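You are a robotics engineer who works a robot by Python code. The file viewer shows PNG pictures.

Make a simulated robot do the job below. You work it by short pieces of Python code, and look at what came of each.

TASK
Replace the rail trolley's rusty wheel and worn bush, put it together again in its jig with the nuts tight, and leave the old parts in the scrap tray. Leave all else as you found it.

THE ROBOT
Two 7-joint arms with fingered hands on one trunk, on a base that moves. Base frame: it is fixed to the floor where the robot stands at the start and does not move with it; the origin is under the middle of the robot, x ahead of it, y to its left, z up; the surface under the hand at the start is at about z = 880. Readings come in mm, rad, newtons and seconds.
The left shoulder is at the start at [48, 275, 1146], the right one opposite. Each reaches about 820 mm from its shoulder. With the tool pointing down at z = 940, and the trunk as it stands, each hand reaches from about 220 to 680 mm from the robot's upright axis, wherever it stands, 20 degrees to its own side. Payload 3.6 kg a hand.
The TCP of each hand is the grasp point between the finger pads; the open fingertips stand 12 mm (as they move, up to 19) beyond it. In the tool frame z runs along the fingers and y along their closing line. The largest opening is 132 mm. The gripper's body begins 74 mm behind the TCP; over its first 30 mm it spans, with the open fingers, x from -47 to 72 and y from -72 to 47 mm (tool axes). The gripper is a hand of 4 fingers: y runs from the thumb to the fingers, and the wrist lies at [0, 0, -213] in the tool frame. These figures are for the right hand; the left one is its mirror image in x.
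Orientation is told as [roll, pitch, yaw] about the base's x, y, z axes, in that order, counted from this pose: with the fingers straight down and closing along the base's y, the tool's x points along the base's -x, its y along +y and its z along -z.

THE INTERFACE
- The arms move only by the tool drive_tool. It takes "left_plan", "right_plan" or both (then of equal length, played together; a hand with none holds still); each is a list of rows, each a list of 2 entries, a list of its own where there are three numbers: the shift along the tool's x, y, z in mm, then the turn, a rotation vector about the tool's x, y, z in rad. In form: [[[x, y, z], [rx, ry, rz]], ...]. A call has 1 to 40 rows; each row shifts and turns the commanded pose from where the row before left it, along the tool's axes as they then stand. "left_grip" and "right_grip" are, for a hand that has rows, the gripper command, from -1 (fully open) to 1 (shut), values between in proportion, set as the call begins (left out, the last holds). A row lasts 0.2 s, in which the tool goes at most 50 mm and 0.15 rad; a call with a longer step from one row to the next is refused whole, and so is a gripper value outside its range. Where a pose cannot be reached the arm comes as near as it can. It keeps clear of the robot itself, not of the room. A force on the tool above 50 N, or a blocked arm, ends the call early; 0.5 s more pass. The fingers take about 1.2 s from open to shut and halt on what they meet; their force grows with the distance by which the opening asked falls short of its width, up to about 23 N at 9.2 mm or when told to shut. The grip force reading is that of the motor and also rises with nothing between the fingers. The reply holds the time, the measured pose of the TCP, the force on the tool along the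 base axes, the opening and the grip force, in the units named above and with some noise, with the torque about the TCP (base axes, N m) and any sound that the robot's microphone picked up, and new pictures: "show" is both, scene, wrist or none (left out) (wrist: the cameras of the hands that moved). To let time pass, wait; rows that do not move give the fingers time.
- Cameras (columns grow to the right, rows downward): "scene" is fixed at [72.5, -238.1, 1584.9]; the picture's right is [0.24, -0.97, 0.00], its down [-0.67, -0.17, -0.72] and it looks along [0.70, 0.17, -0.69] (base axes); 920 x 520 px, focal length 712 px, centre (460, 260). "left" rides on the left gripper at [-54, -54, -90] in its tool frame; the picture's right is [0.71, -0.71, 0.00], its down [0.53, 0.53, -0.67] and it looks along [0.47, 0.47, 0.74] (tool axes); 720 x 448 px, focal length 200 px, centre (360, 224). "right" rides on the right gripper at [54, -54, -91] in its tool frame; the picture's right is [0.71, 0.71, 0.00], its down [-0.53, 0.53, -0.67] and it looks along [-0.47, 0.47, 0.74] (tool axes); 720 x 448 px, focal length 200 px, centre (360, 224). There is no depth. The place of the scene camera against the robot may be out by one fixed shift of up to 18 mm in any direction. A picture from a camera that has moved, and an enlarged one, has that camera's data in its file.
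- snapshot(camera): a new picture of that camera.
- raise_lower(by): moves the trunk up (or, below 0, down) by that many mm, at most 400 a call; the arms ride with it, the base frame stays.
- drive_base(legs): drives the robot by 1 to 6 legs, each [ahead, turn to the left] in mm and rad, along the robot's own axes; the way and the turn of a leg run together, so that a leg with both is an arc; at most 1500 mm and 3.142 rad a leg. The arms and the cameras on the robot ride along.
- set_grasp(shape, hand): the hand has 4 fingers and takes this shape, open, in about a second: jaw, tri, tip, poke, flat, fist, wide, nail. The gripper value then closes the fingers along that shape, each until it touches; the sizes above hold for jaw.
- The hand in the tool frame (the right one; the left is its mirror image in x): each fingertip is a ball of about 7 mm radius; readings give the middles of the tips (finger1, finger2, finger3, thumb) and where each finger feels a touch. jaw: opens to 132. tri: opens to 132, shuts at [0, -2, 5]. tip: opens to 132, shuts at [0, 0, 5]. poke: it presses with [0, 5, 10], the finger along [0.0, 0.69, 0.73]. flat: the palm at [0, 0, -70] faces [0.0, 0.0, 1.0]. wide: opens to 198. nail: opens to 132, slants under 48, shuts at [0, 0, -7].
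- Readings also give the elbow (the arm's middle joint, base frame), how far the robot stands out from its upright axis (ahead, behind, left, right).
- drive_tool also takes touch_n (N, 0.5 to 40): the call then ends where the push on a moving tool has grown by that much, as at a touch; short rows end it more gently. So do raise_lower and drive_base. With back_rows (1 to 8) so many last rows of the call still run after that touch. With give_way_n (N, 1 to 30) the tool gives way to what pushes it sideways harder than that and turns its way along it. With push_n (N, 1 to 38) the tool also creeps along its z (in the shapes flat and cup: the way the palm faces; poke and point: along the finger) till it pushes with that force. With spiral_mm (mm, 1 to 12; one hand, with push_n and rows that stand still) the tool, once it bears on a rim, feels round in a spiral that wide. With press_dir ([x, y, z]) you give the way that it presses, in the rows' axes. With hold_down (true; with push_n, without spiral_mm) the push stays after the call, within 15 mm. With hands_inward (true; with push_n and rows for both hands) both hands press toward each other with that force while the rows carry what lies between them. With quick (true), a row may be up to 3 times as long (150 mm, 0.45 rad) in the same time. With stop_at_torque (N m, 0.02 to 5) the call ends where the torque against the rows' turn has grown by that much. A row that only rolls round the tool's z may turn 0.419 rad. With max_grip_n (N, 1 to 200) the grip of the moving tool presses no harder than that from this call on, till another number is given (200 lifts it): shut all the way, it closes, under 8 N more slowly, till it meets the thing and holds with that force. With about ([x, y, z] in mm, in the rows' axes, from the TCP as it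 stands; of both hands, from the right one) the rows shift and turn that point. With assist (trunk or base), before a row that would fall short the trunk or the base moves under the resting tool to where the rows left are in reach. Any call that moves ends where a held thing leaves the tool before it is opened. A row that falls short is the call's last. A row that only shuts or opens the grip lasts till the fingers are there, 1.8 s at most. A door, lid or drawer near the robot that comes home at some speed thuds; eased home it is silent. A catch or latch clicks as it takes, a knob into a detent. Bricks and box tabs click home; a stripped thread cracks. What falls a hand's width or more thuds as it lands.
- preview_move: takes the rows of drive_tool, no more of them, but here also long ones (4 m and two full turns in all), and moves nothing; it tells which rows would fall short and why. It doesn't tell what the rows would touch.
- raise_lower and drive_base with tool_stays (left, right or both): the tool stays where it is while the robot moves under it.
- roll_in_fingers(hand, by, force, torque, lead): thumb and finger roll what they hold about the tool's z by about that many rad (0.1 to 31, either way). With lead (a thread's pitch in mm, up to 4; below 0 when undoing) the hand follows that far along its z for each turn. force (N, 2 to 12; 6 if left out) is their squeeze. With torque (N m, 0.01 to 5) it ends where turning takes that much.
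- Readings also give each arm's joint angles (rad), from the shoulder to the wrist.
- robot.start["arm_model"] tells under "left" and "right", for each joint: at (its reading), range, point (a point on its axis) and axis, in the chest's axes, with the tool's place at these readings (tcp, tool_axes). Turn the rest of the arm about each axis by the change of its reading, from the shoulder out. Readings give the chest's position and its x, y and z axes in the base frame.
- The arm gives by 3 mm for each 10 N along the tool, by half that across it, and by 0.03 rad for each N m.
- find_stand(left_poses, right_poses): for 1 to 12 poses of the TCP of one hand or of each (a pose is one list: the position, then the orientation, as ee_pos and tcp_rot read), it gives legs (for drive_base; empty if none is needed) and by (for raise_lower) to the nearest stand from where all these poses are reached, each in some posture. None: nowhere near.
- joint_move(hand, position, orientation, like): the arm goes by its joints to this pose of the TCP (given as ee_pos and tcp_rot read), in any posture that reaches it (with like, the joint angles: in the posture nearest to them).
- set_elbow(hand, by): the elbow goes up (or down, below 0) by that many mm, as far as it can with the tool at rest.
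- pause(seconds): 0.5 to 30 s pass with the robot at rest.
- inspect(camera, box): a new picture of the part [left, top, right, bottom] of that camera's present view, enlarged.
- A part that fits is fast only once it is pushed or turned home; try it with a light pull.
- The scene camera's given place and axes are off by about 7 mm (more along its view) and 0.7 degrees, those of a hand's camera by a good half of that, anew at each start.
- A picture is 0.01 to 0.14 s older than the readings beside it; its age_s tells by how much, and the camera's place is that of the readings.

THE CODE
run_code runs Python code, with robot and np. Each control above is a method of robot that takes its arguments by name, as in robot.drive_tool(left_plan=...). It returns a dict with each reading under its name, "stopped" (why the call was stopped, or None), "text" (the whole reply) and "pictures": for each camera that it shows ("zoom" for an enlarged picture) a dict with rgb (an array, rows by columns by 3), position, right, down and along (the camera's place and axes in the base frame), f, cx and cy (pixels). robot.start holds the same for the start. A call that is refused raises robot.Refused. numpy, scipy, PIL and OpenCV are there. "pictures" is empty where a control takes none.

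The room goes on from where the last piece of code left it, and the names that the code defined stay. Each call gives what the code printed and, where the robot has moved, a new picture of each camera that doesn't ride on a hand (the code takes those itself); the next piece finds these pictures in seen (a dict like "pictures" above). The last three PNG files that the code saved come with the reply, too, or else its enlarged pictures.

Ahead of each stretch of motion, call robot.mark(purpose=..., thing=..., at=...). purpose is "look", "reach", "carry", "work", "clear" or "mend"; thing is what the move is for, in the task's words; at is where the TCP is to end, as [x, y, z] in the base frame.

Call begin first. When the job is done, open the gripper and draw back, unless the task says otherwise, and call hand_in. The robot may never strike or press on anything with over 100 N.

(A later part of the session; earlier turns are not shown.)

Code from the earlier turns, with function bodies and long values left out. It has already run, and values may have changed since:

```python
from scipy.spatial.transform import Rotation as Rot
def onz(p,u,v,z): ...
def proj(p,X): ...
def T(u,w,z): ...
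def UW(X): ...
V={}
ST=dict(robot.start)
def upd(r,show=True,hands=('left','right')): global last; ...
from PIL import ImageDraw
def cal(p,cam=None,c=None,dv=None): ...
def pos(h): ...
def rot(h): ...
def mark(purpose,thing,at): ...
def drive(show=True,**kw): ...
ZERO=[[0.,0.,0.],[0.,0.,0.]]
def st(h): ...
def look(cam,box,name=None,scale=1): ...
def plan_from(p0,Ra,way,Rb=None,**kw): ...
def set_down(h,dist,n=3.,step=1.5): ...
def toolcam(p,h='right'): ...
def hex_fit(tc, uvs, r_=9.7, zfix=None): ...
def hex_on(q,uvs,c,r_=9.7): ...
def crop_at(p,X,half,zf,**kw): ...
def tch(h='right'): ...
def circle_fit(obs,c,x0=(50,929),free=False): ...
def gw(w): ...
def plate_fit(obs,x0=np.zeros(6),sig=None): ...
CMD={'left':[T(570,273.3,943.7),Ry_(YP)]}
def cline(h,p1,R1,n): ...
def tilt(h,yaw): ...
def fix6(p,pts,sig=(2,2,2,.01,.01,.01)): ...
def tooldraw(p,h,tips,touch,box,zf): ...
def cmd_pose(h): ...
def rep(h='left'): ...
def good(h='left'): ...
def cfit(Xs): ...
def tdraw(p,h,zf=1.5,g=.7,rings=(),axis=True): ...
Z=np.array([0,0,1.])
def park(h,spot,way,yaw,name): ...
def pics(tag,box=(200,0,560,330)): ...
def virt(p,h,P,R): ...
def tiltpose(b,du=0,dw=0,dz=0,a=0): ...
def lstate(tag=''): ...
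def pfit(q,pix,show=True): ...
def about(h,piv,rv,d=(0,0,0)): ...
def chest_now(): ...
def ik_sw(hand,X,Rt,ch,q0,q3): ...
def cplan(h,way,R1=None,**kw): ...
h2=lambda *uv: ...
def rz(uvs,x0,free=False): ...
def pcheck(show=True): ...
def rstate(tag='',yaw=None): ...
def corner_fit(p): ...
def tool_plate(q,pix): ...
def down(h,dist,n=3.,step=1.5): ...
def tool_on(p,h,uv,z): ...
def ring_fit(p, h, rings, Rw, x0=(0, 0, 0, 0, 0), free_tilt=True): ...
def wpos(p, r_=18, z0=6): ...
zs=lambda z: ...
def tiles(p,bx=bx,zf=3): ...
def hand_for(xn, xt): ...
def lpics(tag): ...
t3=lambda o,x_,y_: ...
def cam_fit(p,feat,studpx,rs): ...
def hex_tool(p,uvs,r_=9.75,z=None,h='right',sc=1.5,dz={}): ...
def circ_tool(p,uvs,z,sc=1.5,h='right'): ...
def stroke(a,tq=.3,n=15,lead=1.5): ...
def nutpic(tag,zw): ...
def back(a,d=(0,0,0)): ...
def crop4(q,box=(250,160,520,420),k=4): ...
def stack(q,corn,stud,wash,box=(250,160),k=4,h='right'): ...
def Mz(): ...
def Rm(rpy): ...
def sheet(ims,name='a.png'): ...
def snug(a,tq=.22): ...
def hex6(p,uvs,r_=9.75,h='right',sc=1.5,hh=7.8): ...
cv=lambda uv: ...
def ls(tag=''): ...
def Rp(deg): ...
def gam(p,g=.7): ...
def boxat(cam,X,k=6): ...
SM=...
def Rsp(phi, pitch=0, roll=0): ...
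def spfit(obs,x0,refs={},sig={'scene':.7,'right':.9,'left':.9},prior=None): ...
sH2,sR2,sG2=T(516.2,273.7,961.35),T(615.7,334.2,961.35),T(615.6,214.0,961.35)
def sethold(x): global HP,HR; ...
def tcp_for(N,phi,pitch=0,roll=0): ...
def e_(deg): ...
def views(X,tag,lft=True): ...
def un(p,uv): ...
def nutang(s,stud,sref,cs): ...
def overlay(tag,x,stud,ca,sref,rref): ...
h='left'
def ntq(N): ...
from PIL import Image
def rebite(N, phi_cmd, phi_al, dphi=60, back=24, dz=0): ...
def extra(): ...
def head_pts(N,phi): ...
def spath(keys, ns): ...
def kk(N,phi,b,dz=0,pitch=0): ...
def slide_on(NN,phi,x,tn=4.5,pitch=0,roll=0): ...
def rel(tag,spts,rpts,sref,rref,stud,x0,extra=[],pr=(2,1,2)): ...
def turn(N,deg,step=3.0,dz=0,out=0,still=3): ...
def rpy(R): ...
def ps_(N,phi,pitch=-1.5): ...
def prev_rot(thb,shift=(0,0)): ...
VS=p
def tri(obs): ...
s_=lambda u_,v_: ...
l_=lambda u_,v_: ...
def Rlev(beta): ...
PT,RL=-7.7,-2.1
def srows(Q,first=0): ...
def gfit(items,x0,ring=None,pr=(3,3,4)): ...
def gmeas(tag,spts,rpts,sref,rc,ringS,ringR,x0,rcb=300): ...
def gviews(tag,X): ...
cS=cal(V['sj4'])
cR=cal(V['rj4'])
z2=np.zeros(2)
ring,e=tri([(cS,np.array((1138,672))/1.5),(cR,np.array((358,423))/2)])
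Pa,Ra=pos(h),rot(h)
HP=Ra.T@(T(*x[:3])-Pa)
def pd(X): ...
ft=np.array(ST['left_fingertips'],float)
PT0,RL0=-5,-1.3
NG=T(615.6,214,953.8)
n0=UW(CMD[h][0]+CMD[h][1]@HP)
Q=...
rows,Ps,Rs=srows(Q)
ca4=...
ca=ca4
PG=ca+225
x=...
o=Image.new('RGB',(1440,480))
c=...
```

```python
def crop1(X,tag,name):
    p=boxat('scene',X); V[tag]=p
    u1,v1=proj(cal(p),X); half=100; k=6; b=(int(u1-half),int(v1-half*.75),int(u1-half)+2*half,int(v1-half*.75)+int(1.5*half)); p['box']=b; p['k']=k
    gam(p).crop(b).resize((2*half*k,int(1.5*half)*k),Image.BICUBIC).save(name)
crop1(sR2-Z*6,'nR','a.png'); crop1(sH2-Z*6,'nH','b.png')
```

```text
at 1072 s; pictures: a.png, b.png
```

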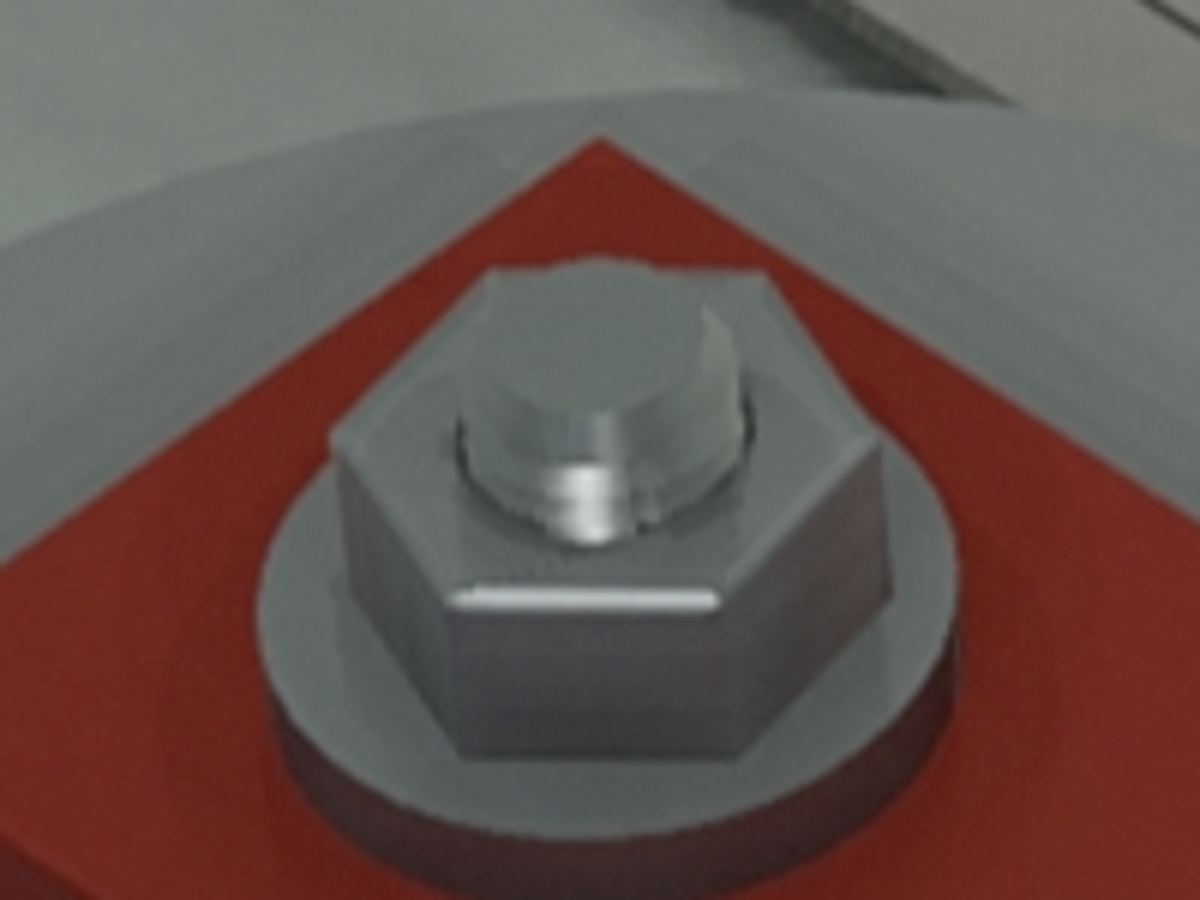

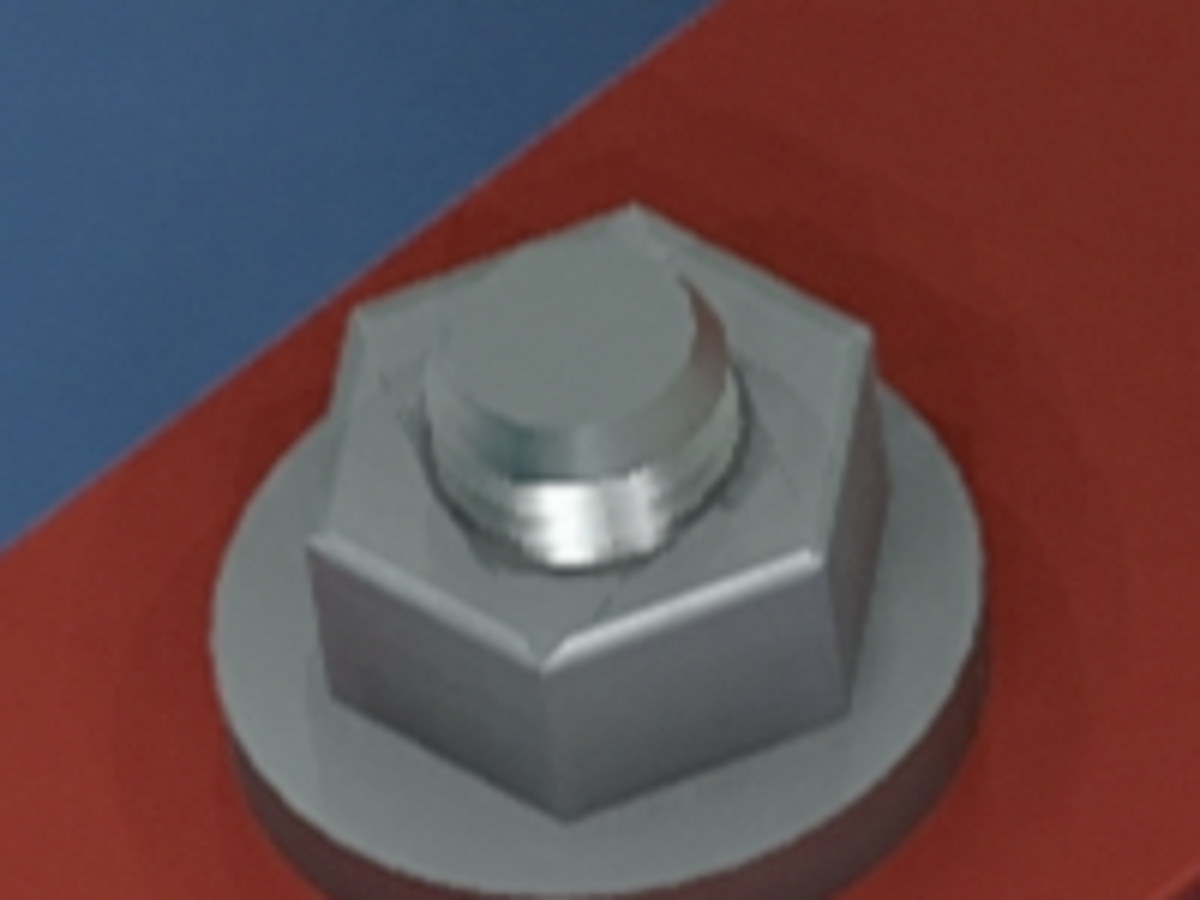

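```python
print('new wheel (6.9 at 1008 s):',nutang(V['nR'],sR2,(595,335),[(490,270),(763,272),(880,438),(722,604),(450,604),(330,438)]))
print('hook (35.5 at 1028 s):',nutang(V['nH'],sH2,(572,335),[(633,203),(869,329),(824,562),(543,670),(308,541),(352,308)]))
```

```text
centre [0.02 0.04] corners [10.6 11.  10.8 10.6 11.6 11.4] r [10.   9.9  9.8  9.7  9.8  9.9]
new wheel (6.9 at 1008 s): 10.990328374491973
centre [0.09 0.09] corners [38.8 38.6 37.8 38.9 38.9 38.1] r [10.1  9.8  9.7  9.8  9.6 10. ]
hook (35.5 at 1028 s): 38.5338787302143
at 1072 s; pictures: none, as the robot has not moved
```

```python
o=Image.new('RGB',(1440,720))
l=V['lg0']; o.paste(gam(l).crop((510,65,610,175)).resize((700,770),Image.BICUBIC),(0,0))
o.paste(gam(VS).crop((320,430,410,520)).resize((720,720),Image.BICUBIC),(720,0)); o.save('a.png')
print([k for k in V.keys()])
```

```text
['L0', 'R0', 'S0', 'L1', 'R1', 'S1', 'Ssp', 'R2', 'L2', 'R3', 'L3', 'R4', 'L4', 'R5', 'L5', 'R6', 'S2', 'R7', 'R8', 'R9', 'L6', 'R10', 'R11', 'R12', 'R13', 'R14', 'L7', 'back', 'R15', 'R16', 'R17', 'R18', 'S3', 'R19', 'S4', 'L8', 'L9', 'L10', 'L11', 'Lw0', 'Lw1', 'Rw1', 'Lw2', 'Rw2', 'Lw3', 'Rw3', 'Sw3', 'Lw4', 'Rw4', 'Sw4', 'Lw5', 'Sw5', 'Lw6', 'Sw6', 'Sw7', 'Lw8', 'Lw9', 'Rw9', 'Sw9', 'Lx1', 'Lx2', 'Sx2', 'Lx3', 'Rx3', 'Sx3', 'Ly0', 'Sy0', 'Ly1', 'Ly2', 'Ly3', 'Sy3', 'Ly4', 'Sy4', 'Ly5', 'Lz1', 'Lt0', 'Lt1', 'St1', 'Lt2', 'St2', 'Lt3', 'Lt4', 'St4', 'Ln0', 'Ln1', 'Sn1', 'Lc0', 'Lc1', 'Rc1', 'Sc1', 'Lc2', 'Rc2', 'Sc2', 'Lc3', 'Rc3', 'Sc3', 'Lc4', 'Rc4', 'Sc4', 'Ls0', 'Rs0', 'Ss0', 'Ls1', 'Rs1', 'Ss1', 'Ls2', 'Rs2', 'Ss2', 'Ls3', 'Rs3', 'Ss3', 'Ls4', 'Rs4', 'Ss4', 'Sall4', 'Lall4', 'Ls5', 'Rs5', 'Ss5', 'Lref', 'Ls6', 'Rs6', 'Ss6', 'Ls7', 'S7', 'S9', 'S10', 'S11', 'Ls8', 'S12', 'S13', 'S15', 'S16', 'S18', 'S19', 'R20',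 'R21', 'R21w', 'R22', 'R23', 'S23', 'R24', 'S24', 'R25', 'S25', 'R26', 'R27', 'S27', 'R28', 'S28', 'R29', 'S29', 'R30', 'S30', 'R31', 'R32', 'R33', 'R34', 'R35', 'S35', 'R36', 'R37', 'S37', 'R38', 'S38', 'R39', 'S39', 'Ls9', 'S40', 'Lp0', 'Sp0', 'Lp1', 'Sp1', 'Rp1', 'Lp2', 'Sp2', 'Rp2', 'Lp3', 'Sp3', 'Sq0', 'Lq0', 'Lq1', 'Sq1', 'Lq2', 'Lq3', 'Lq4', 'Lq5', 'Sq5', 'Lq6', 'Sq6', 'Lq7', 'Lq8', 'Sq8', 'Sq9', 'Sq10', 'Sn', 'Rn', 's_n0', 'r_n0', 's_card', 'r_n3', 's_n12', 'r_n3b', 'r_n3c', 'r_n3d', 'r_R1', 'r_R2', 'r_R3', 'r_R4', 'r_R5', 'r_R6', 'r_R7', 'r_R8', 'r_R9', 'r_R10', 'r_R11', 'r_R12', 'r_R19', 'r_R20', 'r_R21', 'r_R22_0', 'r_R22_1', 'r_R22_2', 'r_R23_0', 'r_R23_1', 'r_R23_2', 'r_R23_3', 'r_R24', 'r_n2a', 'r_n2b', 'r_G1', 'r_G2', 'r_G3', 'r_G4', 'r_G5', 'r_G6', 'r_G7', 'r_G10', 'r_G20', 'r_G30', 'r_G40', 'r_G31', 'r_G41', 'r_G50', 'r_G51', 'r_G52', 'r_n1a', 'r_n1b', 'r_n1c', 'r_H1', 'r_H2', 'r_H3', 'r_H4', 'r_H5', 'r_H6', 'r_H7', 'r_H10', 'r_H11', 'r_H12', 'r_H20', 'r_H21', 'r_H22', 'l_sp0', 's_left', 'l_sp1', 'l_sp2', 'l_sp3', 'l_sp4', 'l_sp5', 'l_sp6', 'l_sp7', 'l_sp8', 's_sp8', 'l_sp9', 'l_sp10', 'l_sp11', 's_sp11', 'l_sp12', 's_sp12', 'l_sp13', 's_sp13', 'l_sp14', 'l_sp15', 's_sp15', 'l_sp16', 's_sp16', 's17', 'r17', 'l17a', 'l17b', 'sR30', 'rR30', 'lR30', 'sR31', 'rR31', 'lR31', 'sR32', 'rR32', 'lR32', 'sR33', 'rR33', 'lR33', 'st1', 'rt1', 'lt1', 'st2', 'rt2', 'lt2', 'st3', 'rt3', 'lt3', 'su1', 'ru1', 'lu1', 'su2', 'ru2', 'lu2', 'su3', 'ru3', 'lu3', 'su4', 'ru4', 'lu4', 'sh1', 'rh1', 'lh1', 'sh2', 'rh2', 'lh2', 'sh3', 'rh3', 'lh3', 'sh4', 'rh4', 'lh4', 'sh5', 'rh5', 'lh5', 'sh6', 'rh6', 'lh6', 'sh7', 'rh7', 'lh7', 'sh8', 'rh8', 'lh8', 'sh9', 'rh9', 'lh9', 'sg0', 'rg0', 'lg0', 'lg1', 'rg1', 'lg2', 'rg2', 'lg3', 'rg3', 'lg4', 'rg4', 'lg5', 'rg5', 'lg5b', 'sg1', 'sg1r',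 'rg1r', 'lg1r', 'sg2', 'sg2r', 'rg2r', 'sg3', 'sg3r', 'rg3r', 'lj1', 'rj1', 'sj1', 'lj2', 'rj2', 'sj2', 'lj3', 'rj3', 'lj4', 'rj4', 'sj4', 'sg4', 'sg4r', 'rg4r', 'nR', 'nH']
at 1072 s; pictures: a.png
```

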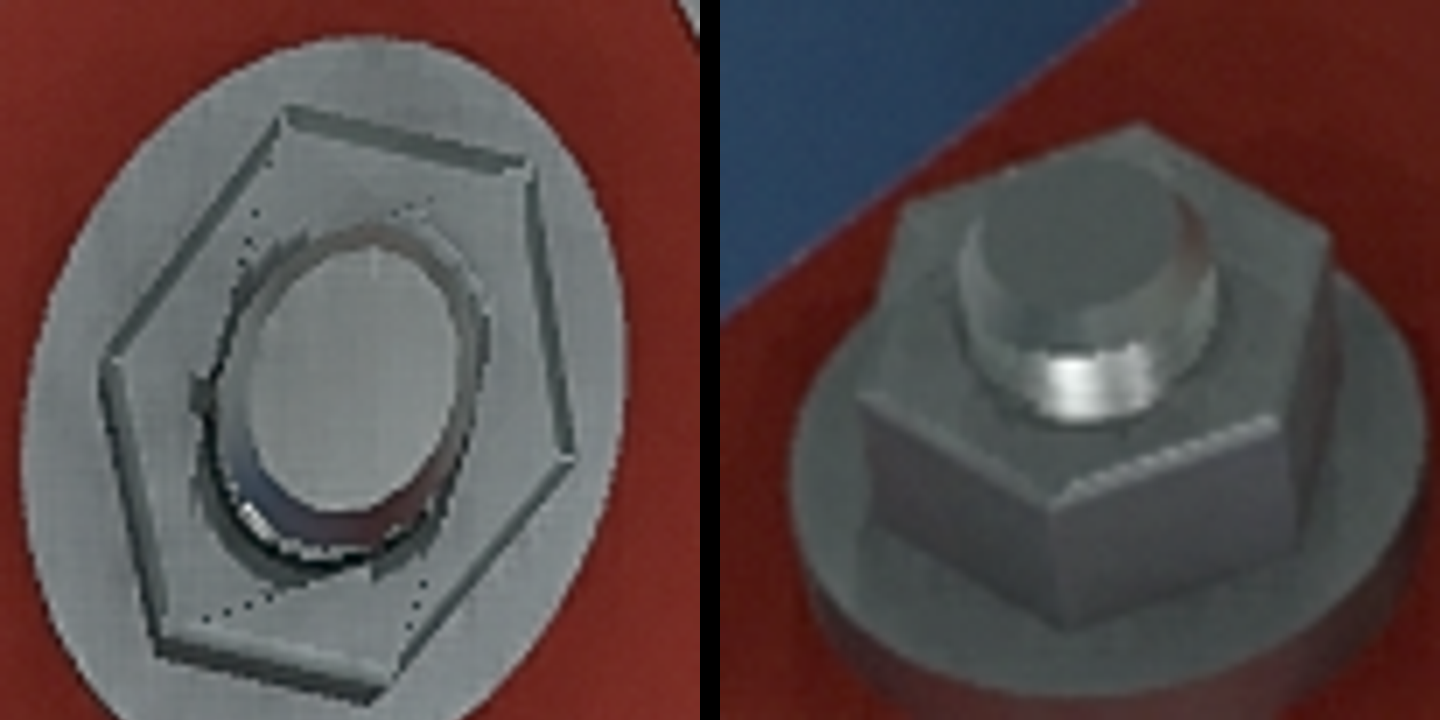

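```python
def hexang(c,pts):
    X=np.array([UW(onz(c,u,v,956.3))[:2] for u,v in pts]); X-=X.mean(0); an=np.degrees(np.arctan2(X[:,1],X[:,0]))
    return np.degrees(np.angle(np.exp(6j*np.radians(an)).mean()))/6%60,np.round(np.linalg.norm(X,axis=1),1)
print('new wheel',hexang(cal(V['lg0']),[(510+u/7,65+v/7) for u,v in [(283,106),(530,160),(577,462),(385,690),(155,640),(100,362)]]))
print('hook',hexang(cal(VS),[(320+(u-720)/8,430+v/8) for u,v in [(1140,122),(1330,235),(1280,425),(1052,510),(858,397),(903,205)]]))
```

```text
new wheel (np.float64(9.608116710890329), array([9.7, 9.8, 9.8, 9.6, 9.8, 9.6]))
hook (np.float64(36.604768344605105), array([10.1,  9.8,  9.7, 10. ,  9.8, 10. ]))
at 1072 s; pictures: none, as the robot has not moved
```

```python
sethold(x); PG=246.8
P,R=tcp_for(NG-e_(PG-165)*23.5+Z*1.9,PG,-5.5,-.5)
mark('work',"spanner onto the nut of the other wheel",P)
drive(False,left_plan=cline(h,*tcp_for(NG-e_(PG-165)*26.5+Z*1.9,PG,-5.5,-.5),2)+cline(h,P,R,1)+[ZERO]*2); ls('line'); print(extra())
gviews('g5',NG-e_(PG-165)*12)
```

```text
line t 1073.1 uwz [569.7  90.4 960. ] cmd [569.4  90.6 959.7] beta 79.5 tilt [-0.117  0.064 -0.003] F [-0.5 -0.1 -1.4] M [-0.05 -0.01 -0.03] w 13.3 gf 20.5 j7 1.171 elbow [ 495.  391. 1157.] 
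     [[-75.3, -0.3, 4.2], [0.4, 12.3, -8.4], [85.9, 0.1, -1.2], [-0.2, -13.1, -7.2]] [None, [0.7, 9.6, -7.6], [73.6, 5.2, -11.5], [-0.9, -8.6, -8.0]]
['stops so far: 1, the hardest at 72 N']
at 1073 s; pictures: scene, a.png, b.png, c.png
```

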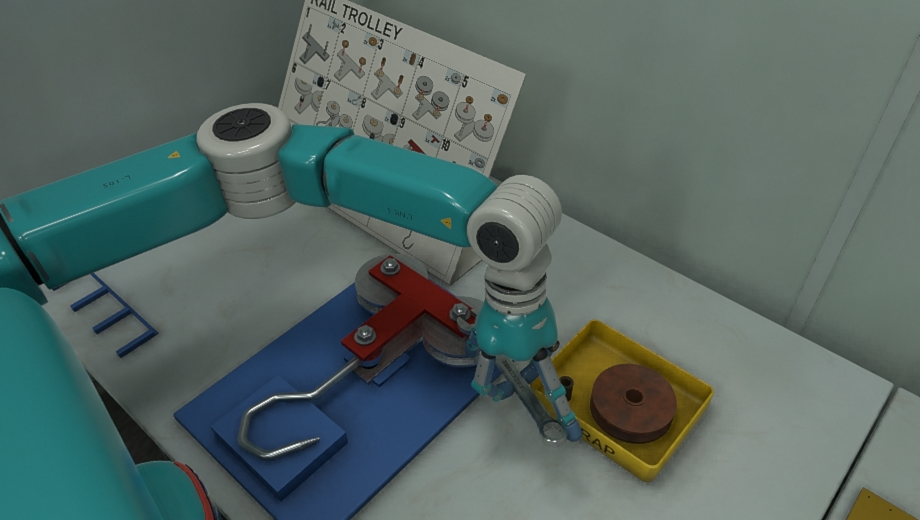

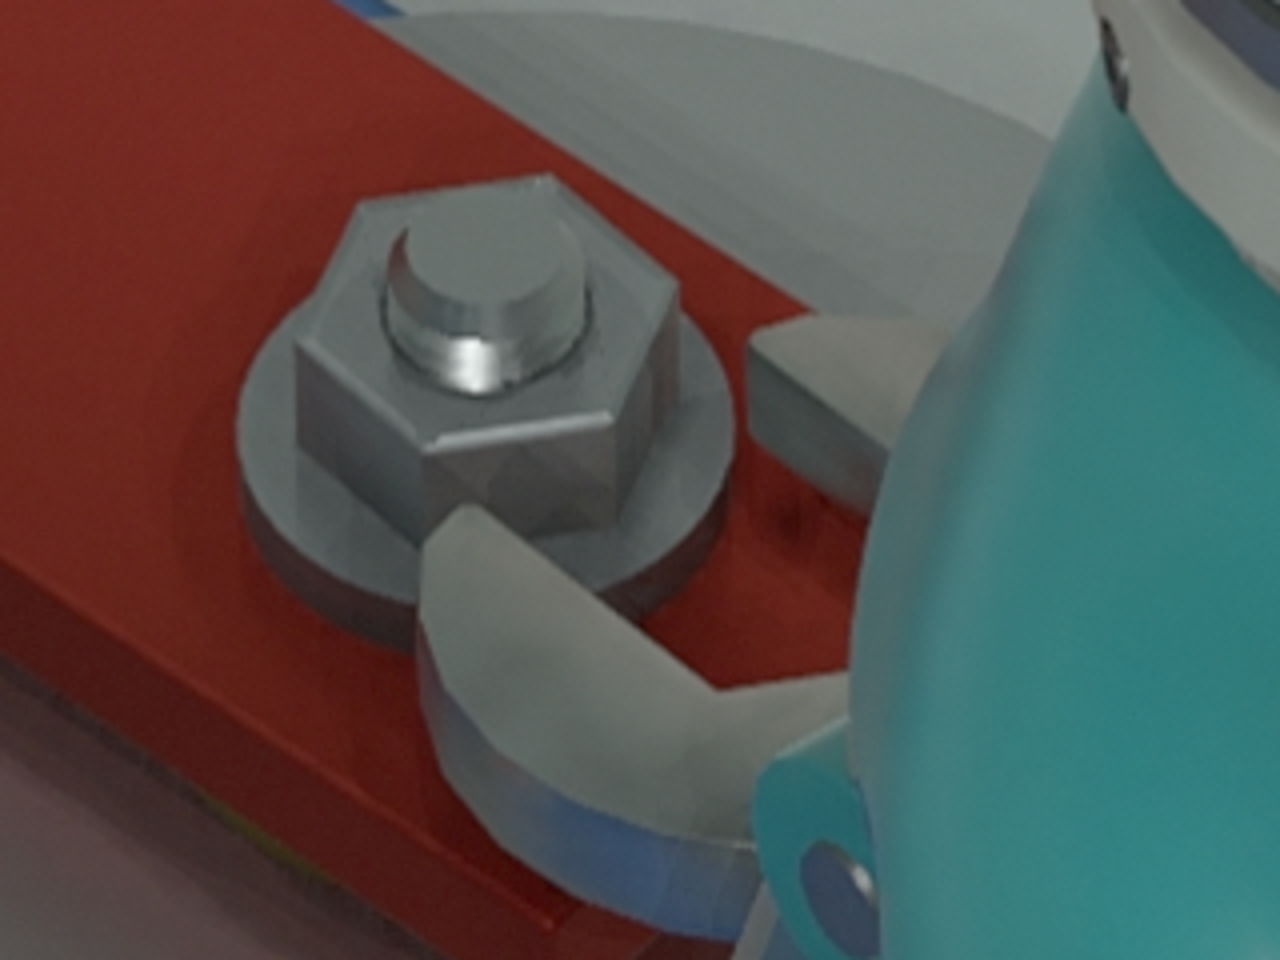

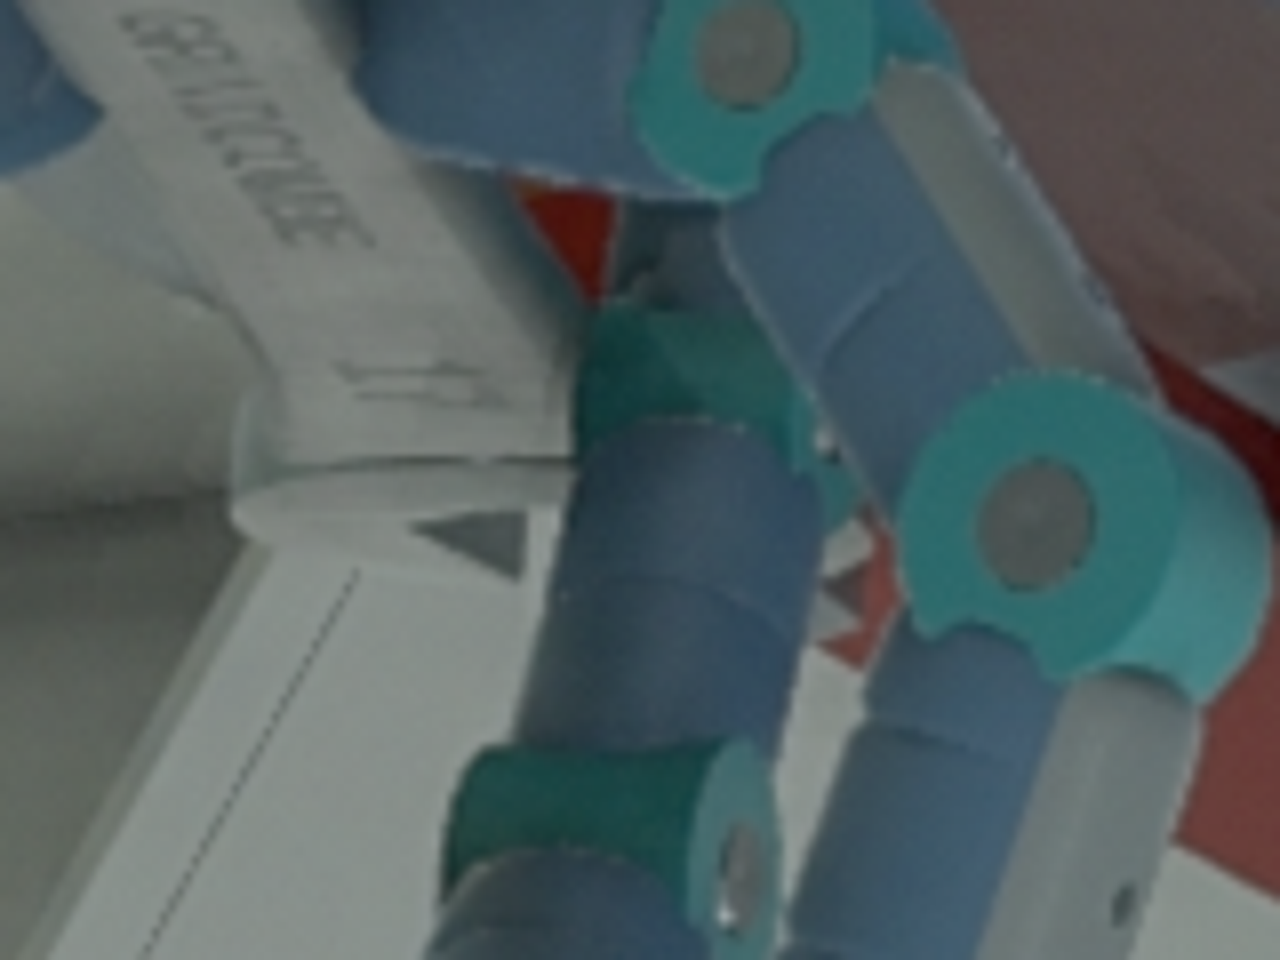

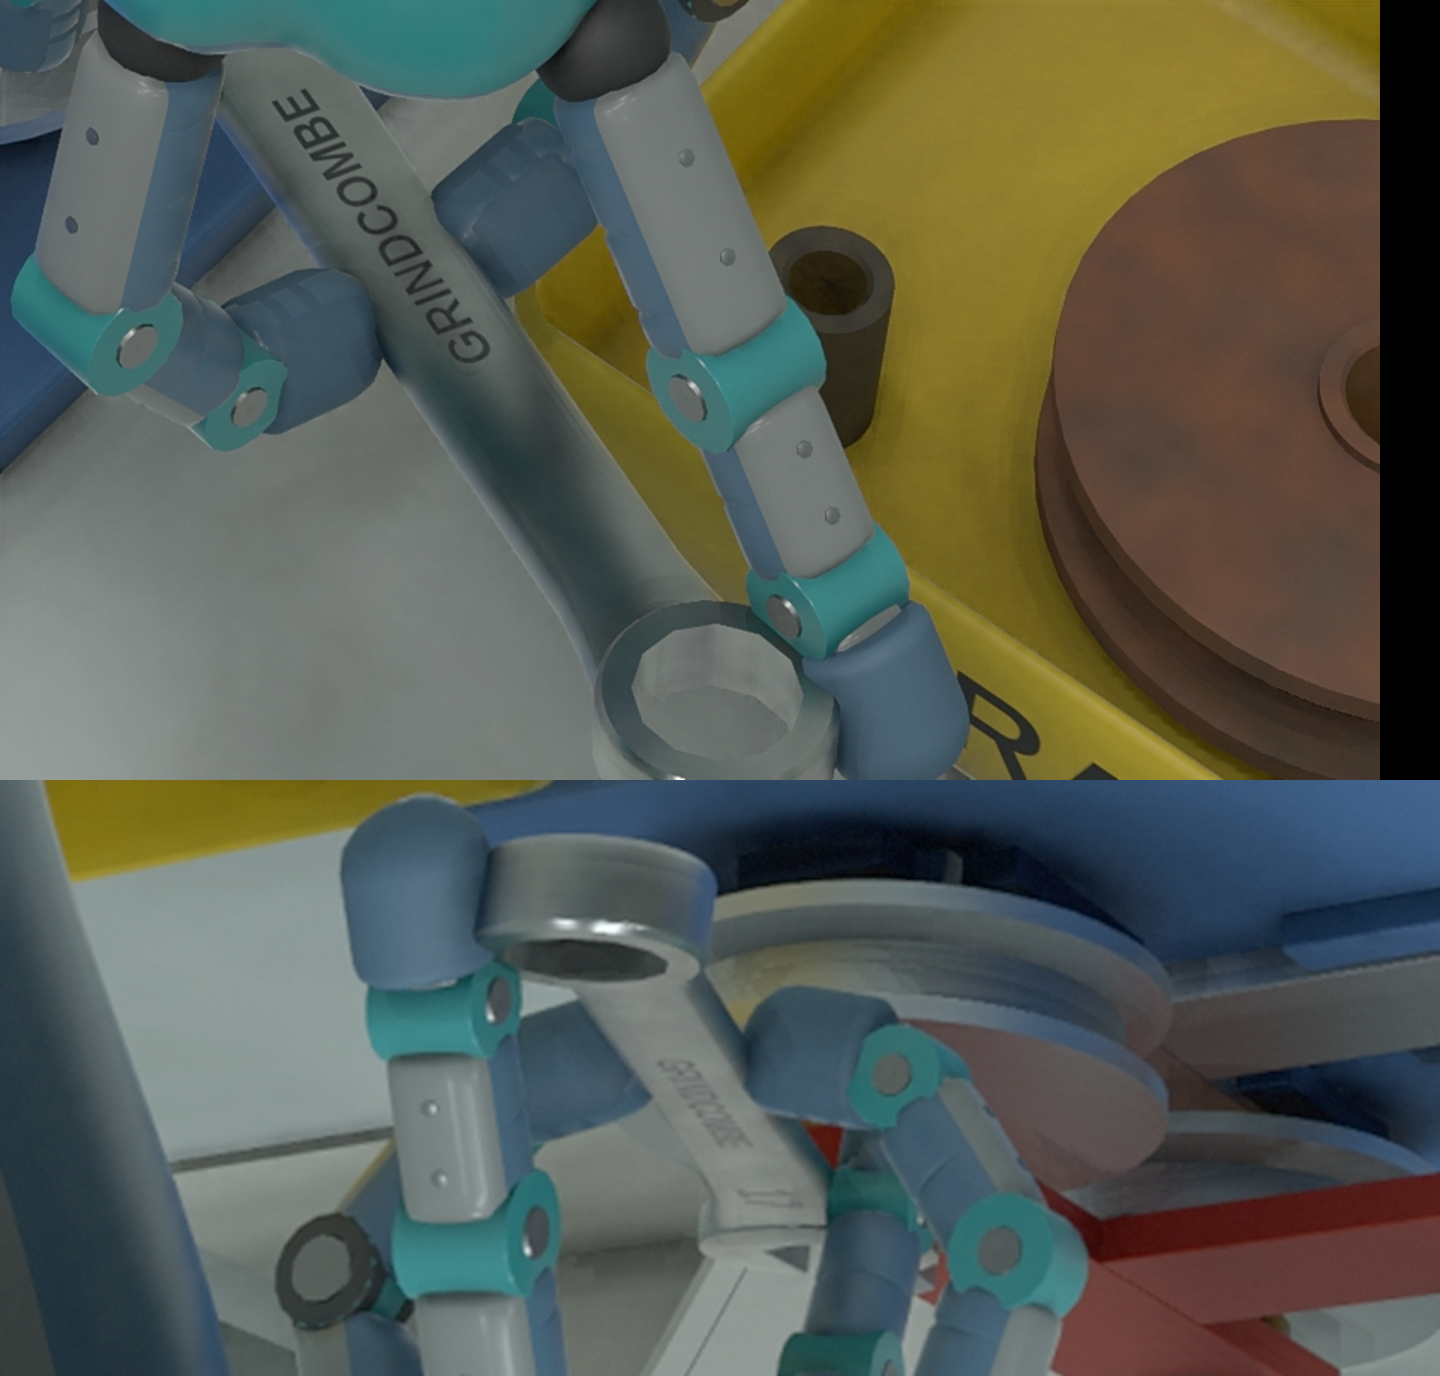

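```python
x=gmeas('g5',dict(tf=(482,505),sf=(718,690),tn=(751,345),tnb=(750,436)),dict(sn=(408,528),tn=(520,582)),(487,246),(860,622),(717,690),(587,959-780+200),[*UW(NG-e_(PG-165)*23.5),PG,-5.5,-.5],rcb=120)
s=V['sg5']; c=cal(s); off_=np.array(un(s,(487,246)))-proj(c,sG2); b=s['box']; k=s['k']
im=gam(s).crop(b).resize(((b[2]-b[0])*k,(b[3]-b[1])*k),Image.BICUBIC); dr=ImageDraw.Draw(im)
to=lambda X:tuple((proj(c,X)+off_-b[:2])*k)
for zz in (956.3,948.4): dr.line([to(sG2*[1,1,0]+Z*zz+9.81*e_(ca+60*j)) for j in range(7)],fill=(0,255,0))
for sfx in ('','b'): dr.line([to(T(*x[:3])+Rsp(*x[3:6])@SM[n_+sfx]) for n_ in ('tf','sf','sn','tn')],fill=(255,255,0))
im.save('a.png')
```

```text
ring [539.9  22.3 979.7] [array([ 0.1, -0. ]), array([ 0.1, -0. ])] tool [74.3 17.4 -9.6]
N [611.37 190.07 955.5 ] ang [246.7  -5.7   0.7] sd [0.3  0.27 0.37 0.26 0.3  0.88] res [-1.  -0.6  0.7  1.  -0.9 -0.8  0.4  1.3 -1.9 -0.1 -0.2  0.9  0.8  1.2  0.  -0.  -0.1  0.3]
along -24.29 side 0.78 z 955.50 [('tfb', np.float64(951.2)), ('tnb', np.float64(950.6))] in hand [-105.3  -22.4   -9.9]
at 1073 s; pictures: a.png
```

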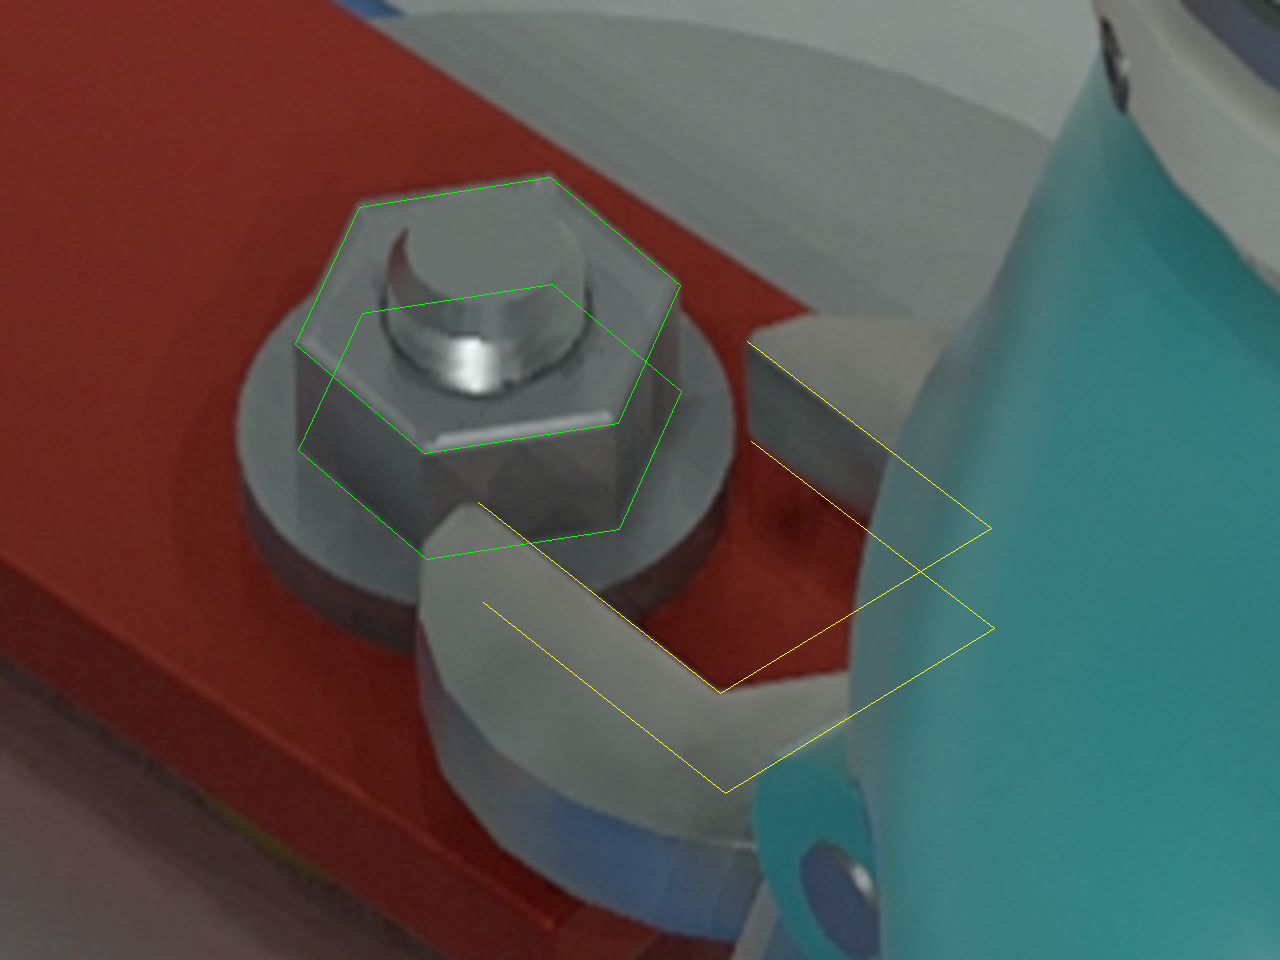

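```python
import inspect as _i
print(x)
print(SM)
print(UW(pos('left')) if callable(pos) else pos)
print(NG,UW(NG),PG)
```

```text
[611.366 190.074 955.503 246.672  -5.724   0.666]
{'sf': array([-6.992,  7.154,  3.35 ]), 'sn': array([-2.475, -9.693,  3.35 ]), 'tf': array([10.879, 11.946,  3.35 ]), 'tn': array([15.396, -4.901,  3.35 ]), 'ring': array([-182.5,   -0.3,    6. ]), 'sfb': array([-6.992,  7.154, -3.35 ]), 'snb': array([-2.475, -9.693, -3.35 ]), 'tfb': array([10.879, 11.946, -3.35 ]), 'tnb': array([15.396, -4.901, -3.35 ])}
[569.736  90.379 960.   ]
[ 643.156 -105.403  953.8  ] [615.6 214.  953.8] 246.8
at 1073 s; pictures: none, as the robot has not moved
```

```python
views(NG+e_(PG)*10,'g9')
print(ST['left_fingertips'],ST['left_grip_width'],ST['left_finger_force'])
print(np.round(UW(CMD['left'][0]),1), np.round(UW(pos('left')),1))
P_,R_=cmd_pose('left'); print(np.round(UW(P_),1), np.round(Rot.from_matrix(R_.T@CMD['left'][1]).as_rotvec(),3))
```

```text
[[-75.3, -0.3, 4.2], [0.4, 12.3, -8.4], [85.9, 0.1, -1.2], [-0.2, -13.1, -7.2]] 13.3 20.5
[569.4  90.6 959.7] [569.7  90.4 960. ]
[570.2  90.2 959.8] [-0.026 -0.002  0.   ]
at 1073 s; pictures: scene, a.png, b.png, c.png
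```

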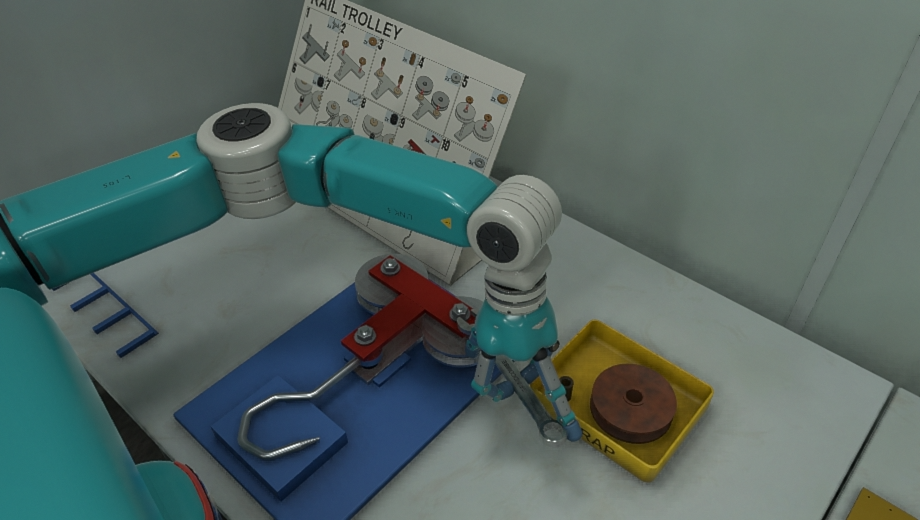

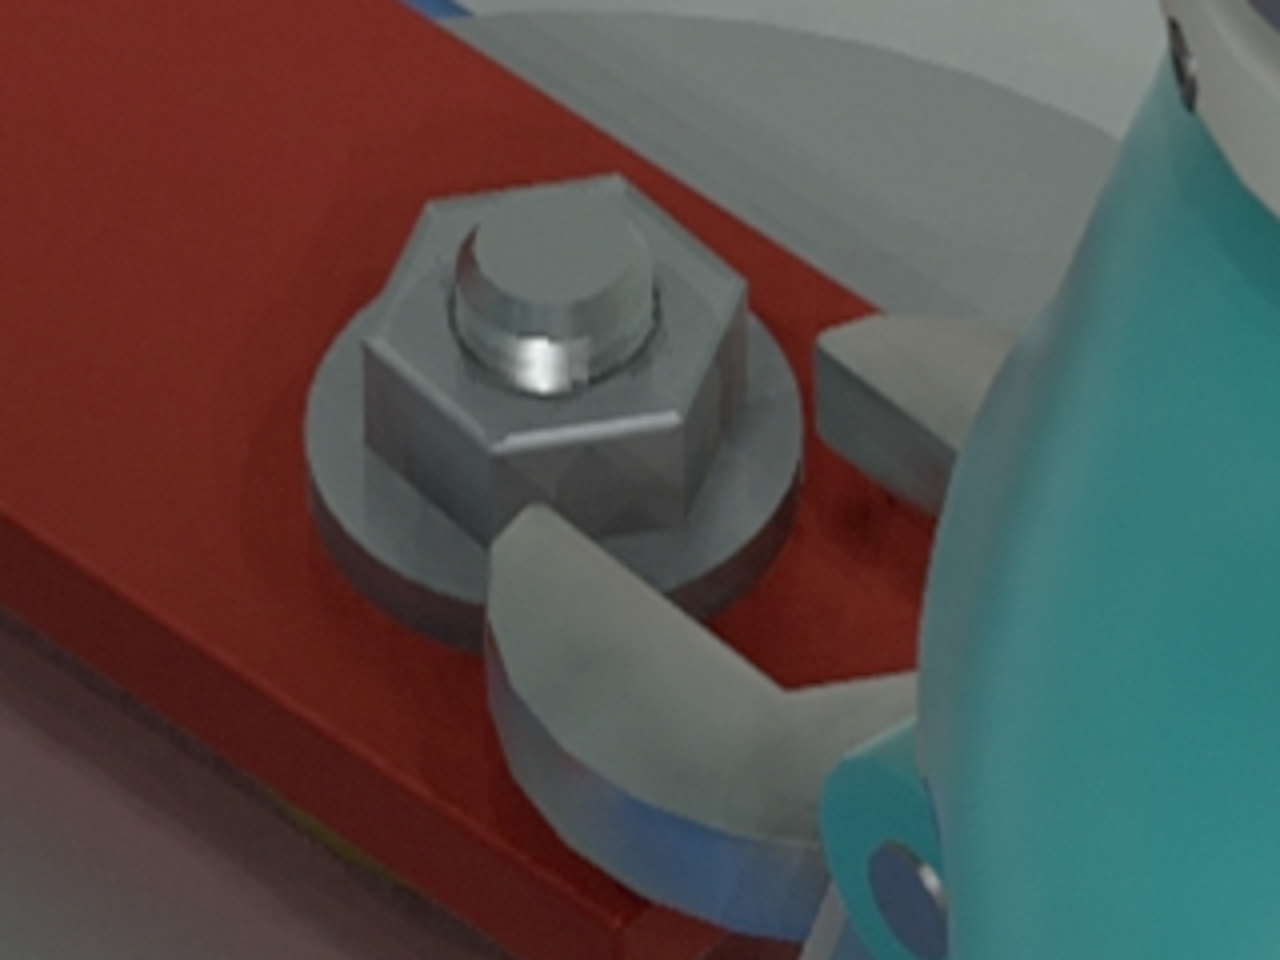

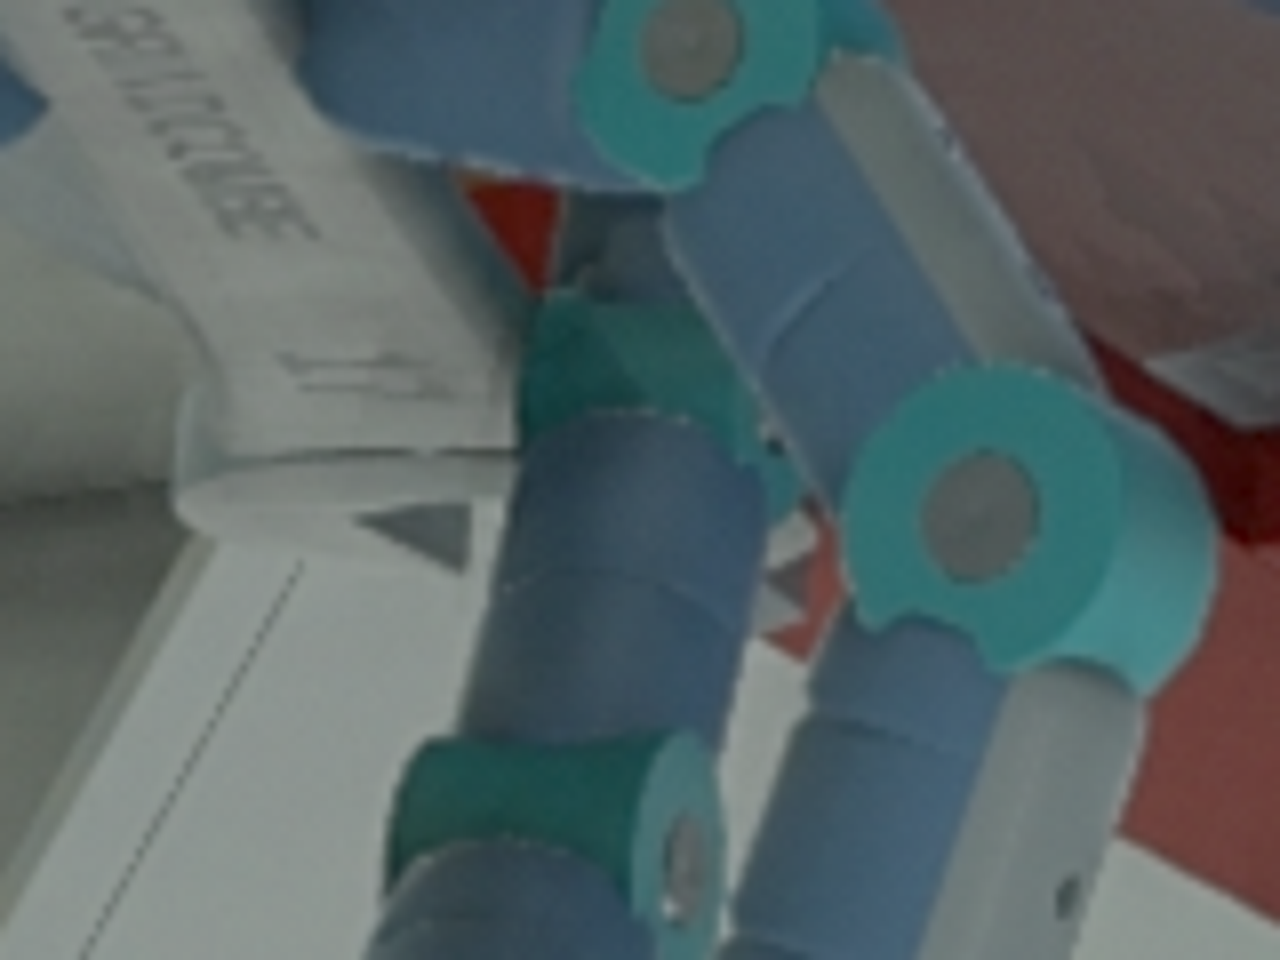

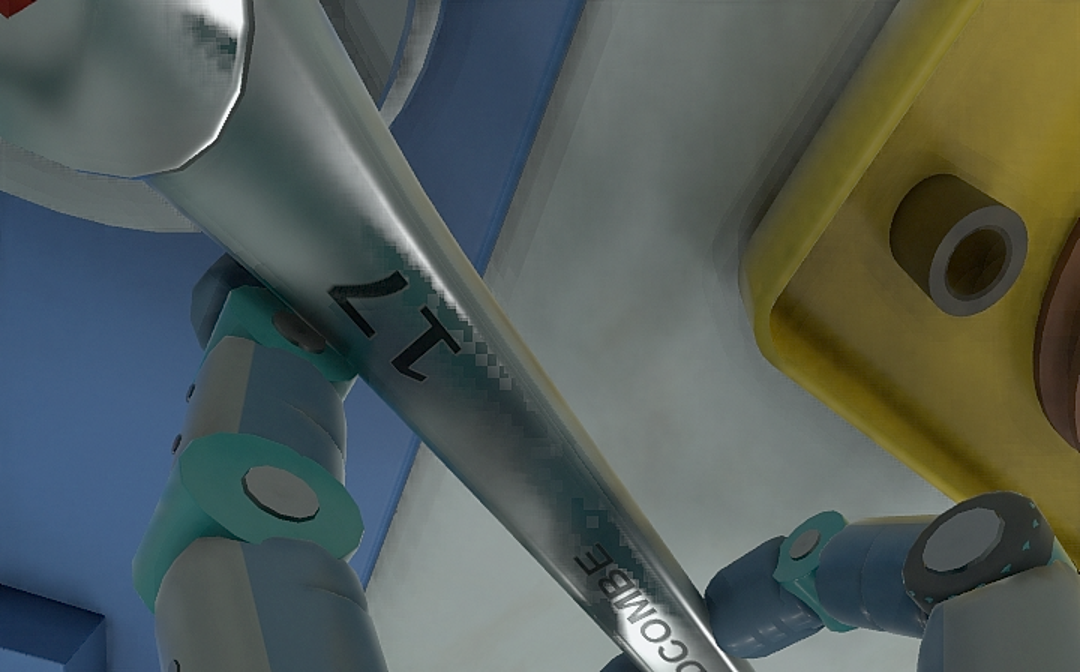

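```python
h='left'
sethold(x)
ax=e_(PG-165); N0=T(*x[:3]); d0=(N0-NG)@ax; print(d0)
def Nat(d,z): 
    p=UW(NG+ax*d); return [p[0],p[1],z]
Q=[]
for d,z,ph in [(d0+1.3,955.5,246.8),(d0+3,955.5,246.8),(d0+5,955.4,246.8),(d0+7,955.1,246.8),(-15,954.8,246.8),(-12.5,954.5,246.6),(-10,954.3,246.2),(-7.5,954.2,245.6),(-5,954.2,245.0),(-2.5,954.2,244.5),(0.3,954.2,244.2)]:
    Q.append(Nat(d,z)+[ph,-5.7,0.5])
Q=np.array(Q)
# first row carries half of the side correction
sd=e_(PG-75); s0=(N0-NG)@sd
Q[0,:2]+=UW(sd*s0*0.4)[:2]
rows,Ps,Rs=srows(Q)
print(np.round([r[0] for r in rows],2))
pv=robot.preview_move(left_plan=rows); print(pv['text'][:300])
mark('carry','spanner onto the good wheel\'s nut',Ps[-1])
drive(False,left_plan=rows,touch_n=4.5); CMD[h]=[Ps[-1],Rs[-1]]; ls('slid'); print(extra())
if last['stopped']: CMD[h][0]=(cmd_pose(h)[0]+pos(h))/2
views(NG+e_(PG)*10,'g10')
```

```text
-24.285121077979174
[[-1.25 -0.67 -0.14]
 [-1.69 -0.25 -0.23]
 [-2.    0.07 -0.15]
 [-2.02  0.06  0.05]
 [-2.3   0.07  0.01]
 [-2.6   0.44 -0.02]
 [-2.67  0.82 -0.11]
 [-2.74  1.21 -0.21]
 [-2.73  1.24 -0.31]
 [-2.69  1.08 -0.31]
 [-2.9   0.76 -0.35]]
every row is in reach
left fingertips at the last pose, as now bent (base frame): [[605.0, -114.0, 945.0], [548.0, -161.0, 967.0], [500.0, -233.0, 970.0], [567.0, -178.0, 966.0]]
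slid t 1075.7 uwz [569.8 106.4 959.5] cmd [569.5 116.7 958.4] beta 78.0 tilt [-0.123  0.059 -0.002] F [ 0.4 -2.2 -1.3] M [0.02 0.03 0.01] w 13.3 gf 19.9 j7 1.161 elbow [ 497.  410. 1160.] stopped in row 10 (left hand): the force on the tool changed by as much as was asked; the commanded pose now lies on the row's line, as far along as the tool got
     [[-75.3, -0.3, 4.2], [0.4, 12.3, -8.4], [85.6, 0.2, -1.4], [-0.2, -13.1, -7.2]] [[-69.9, -5.5, -11.7], [1.3, 9.6, -8.4], [73.7, 5.7, -11.7], [-1.0, -9.1, -8.0]]
['stops so far: 1, the hardest at 72 N', "stopped in row 10 (left hand): the force on the tool changed by as much as was asked; the commanded pose now lies on the row's line, as far along as the tool got"]
at 1076 s; pictures: scene, a.png, b.png, c.png
```

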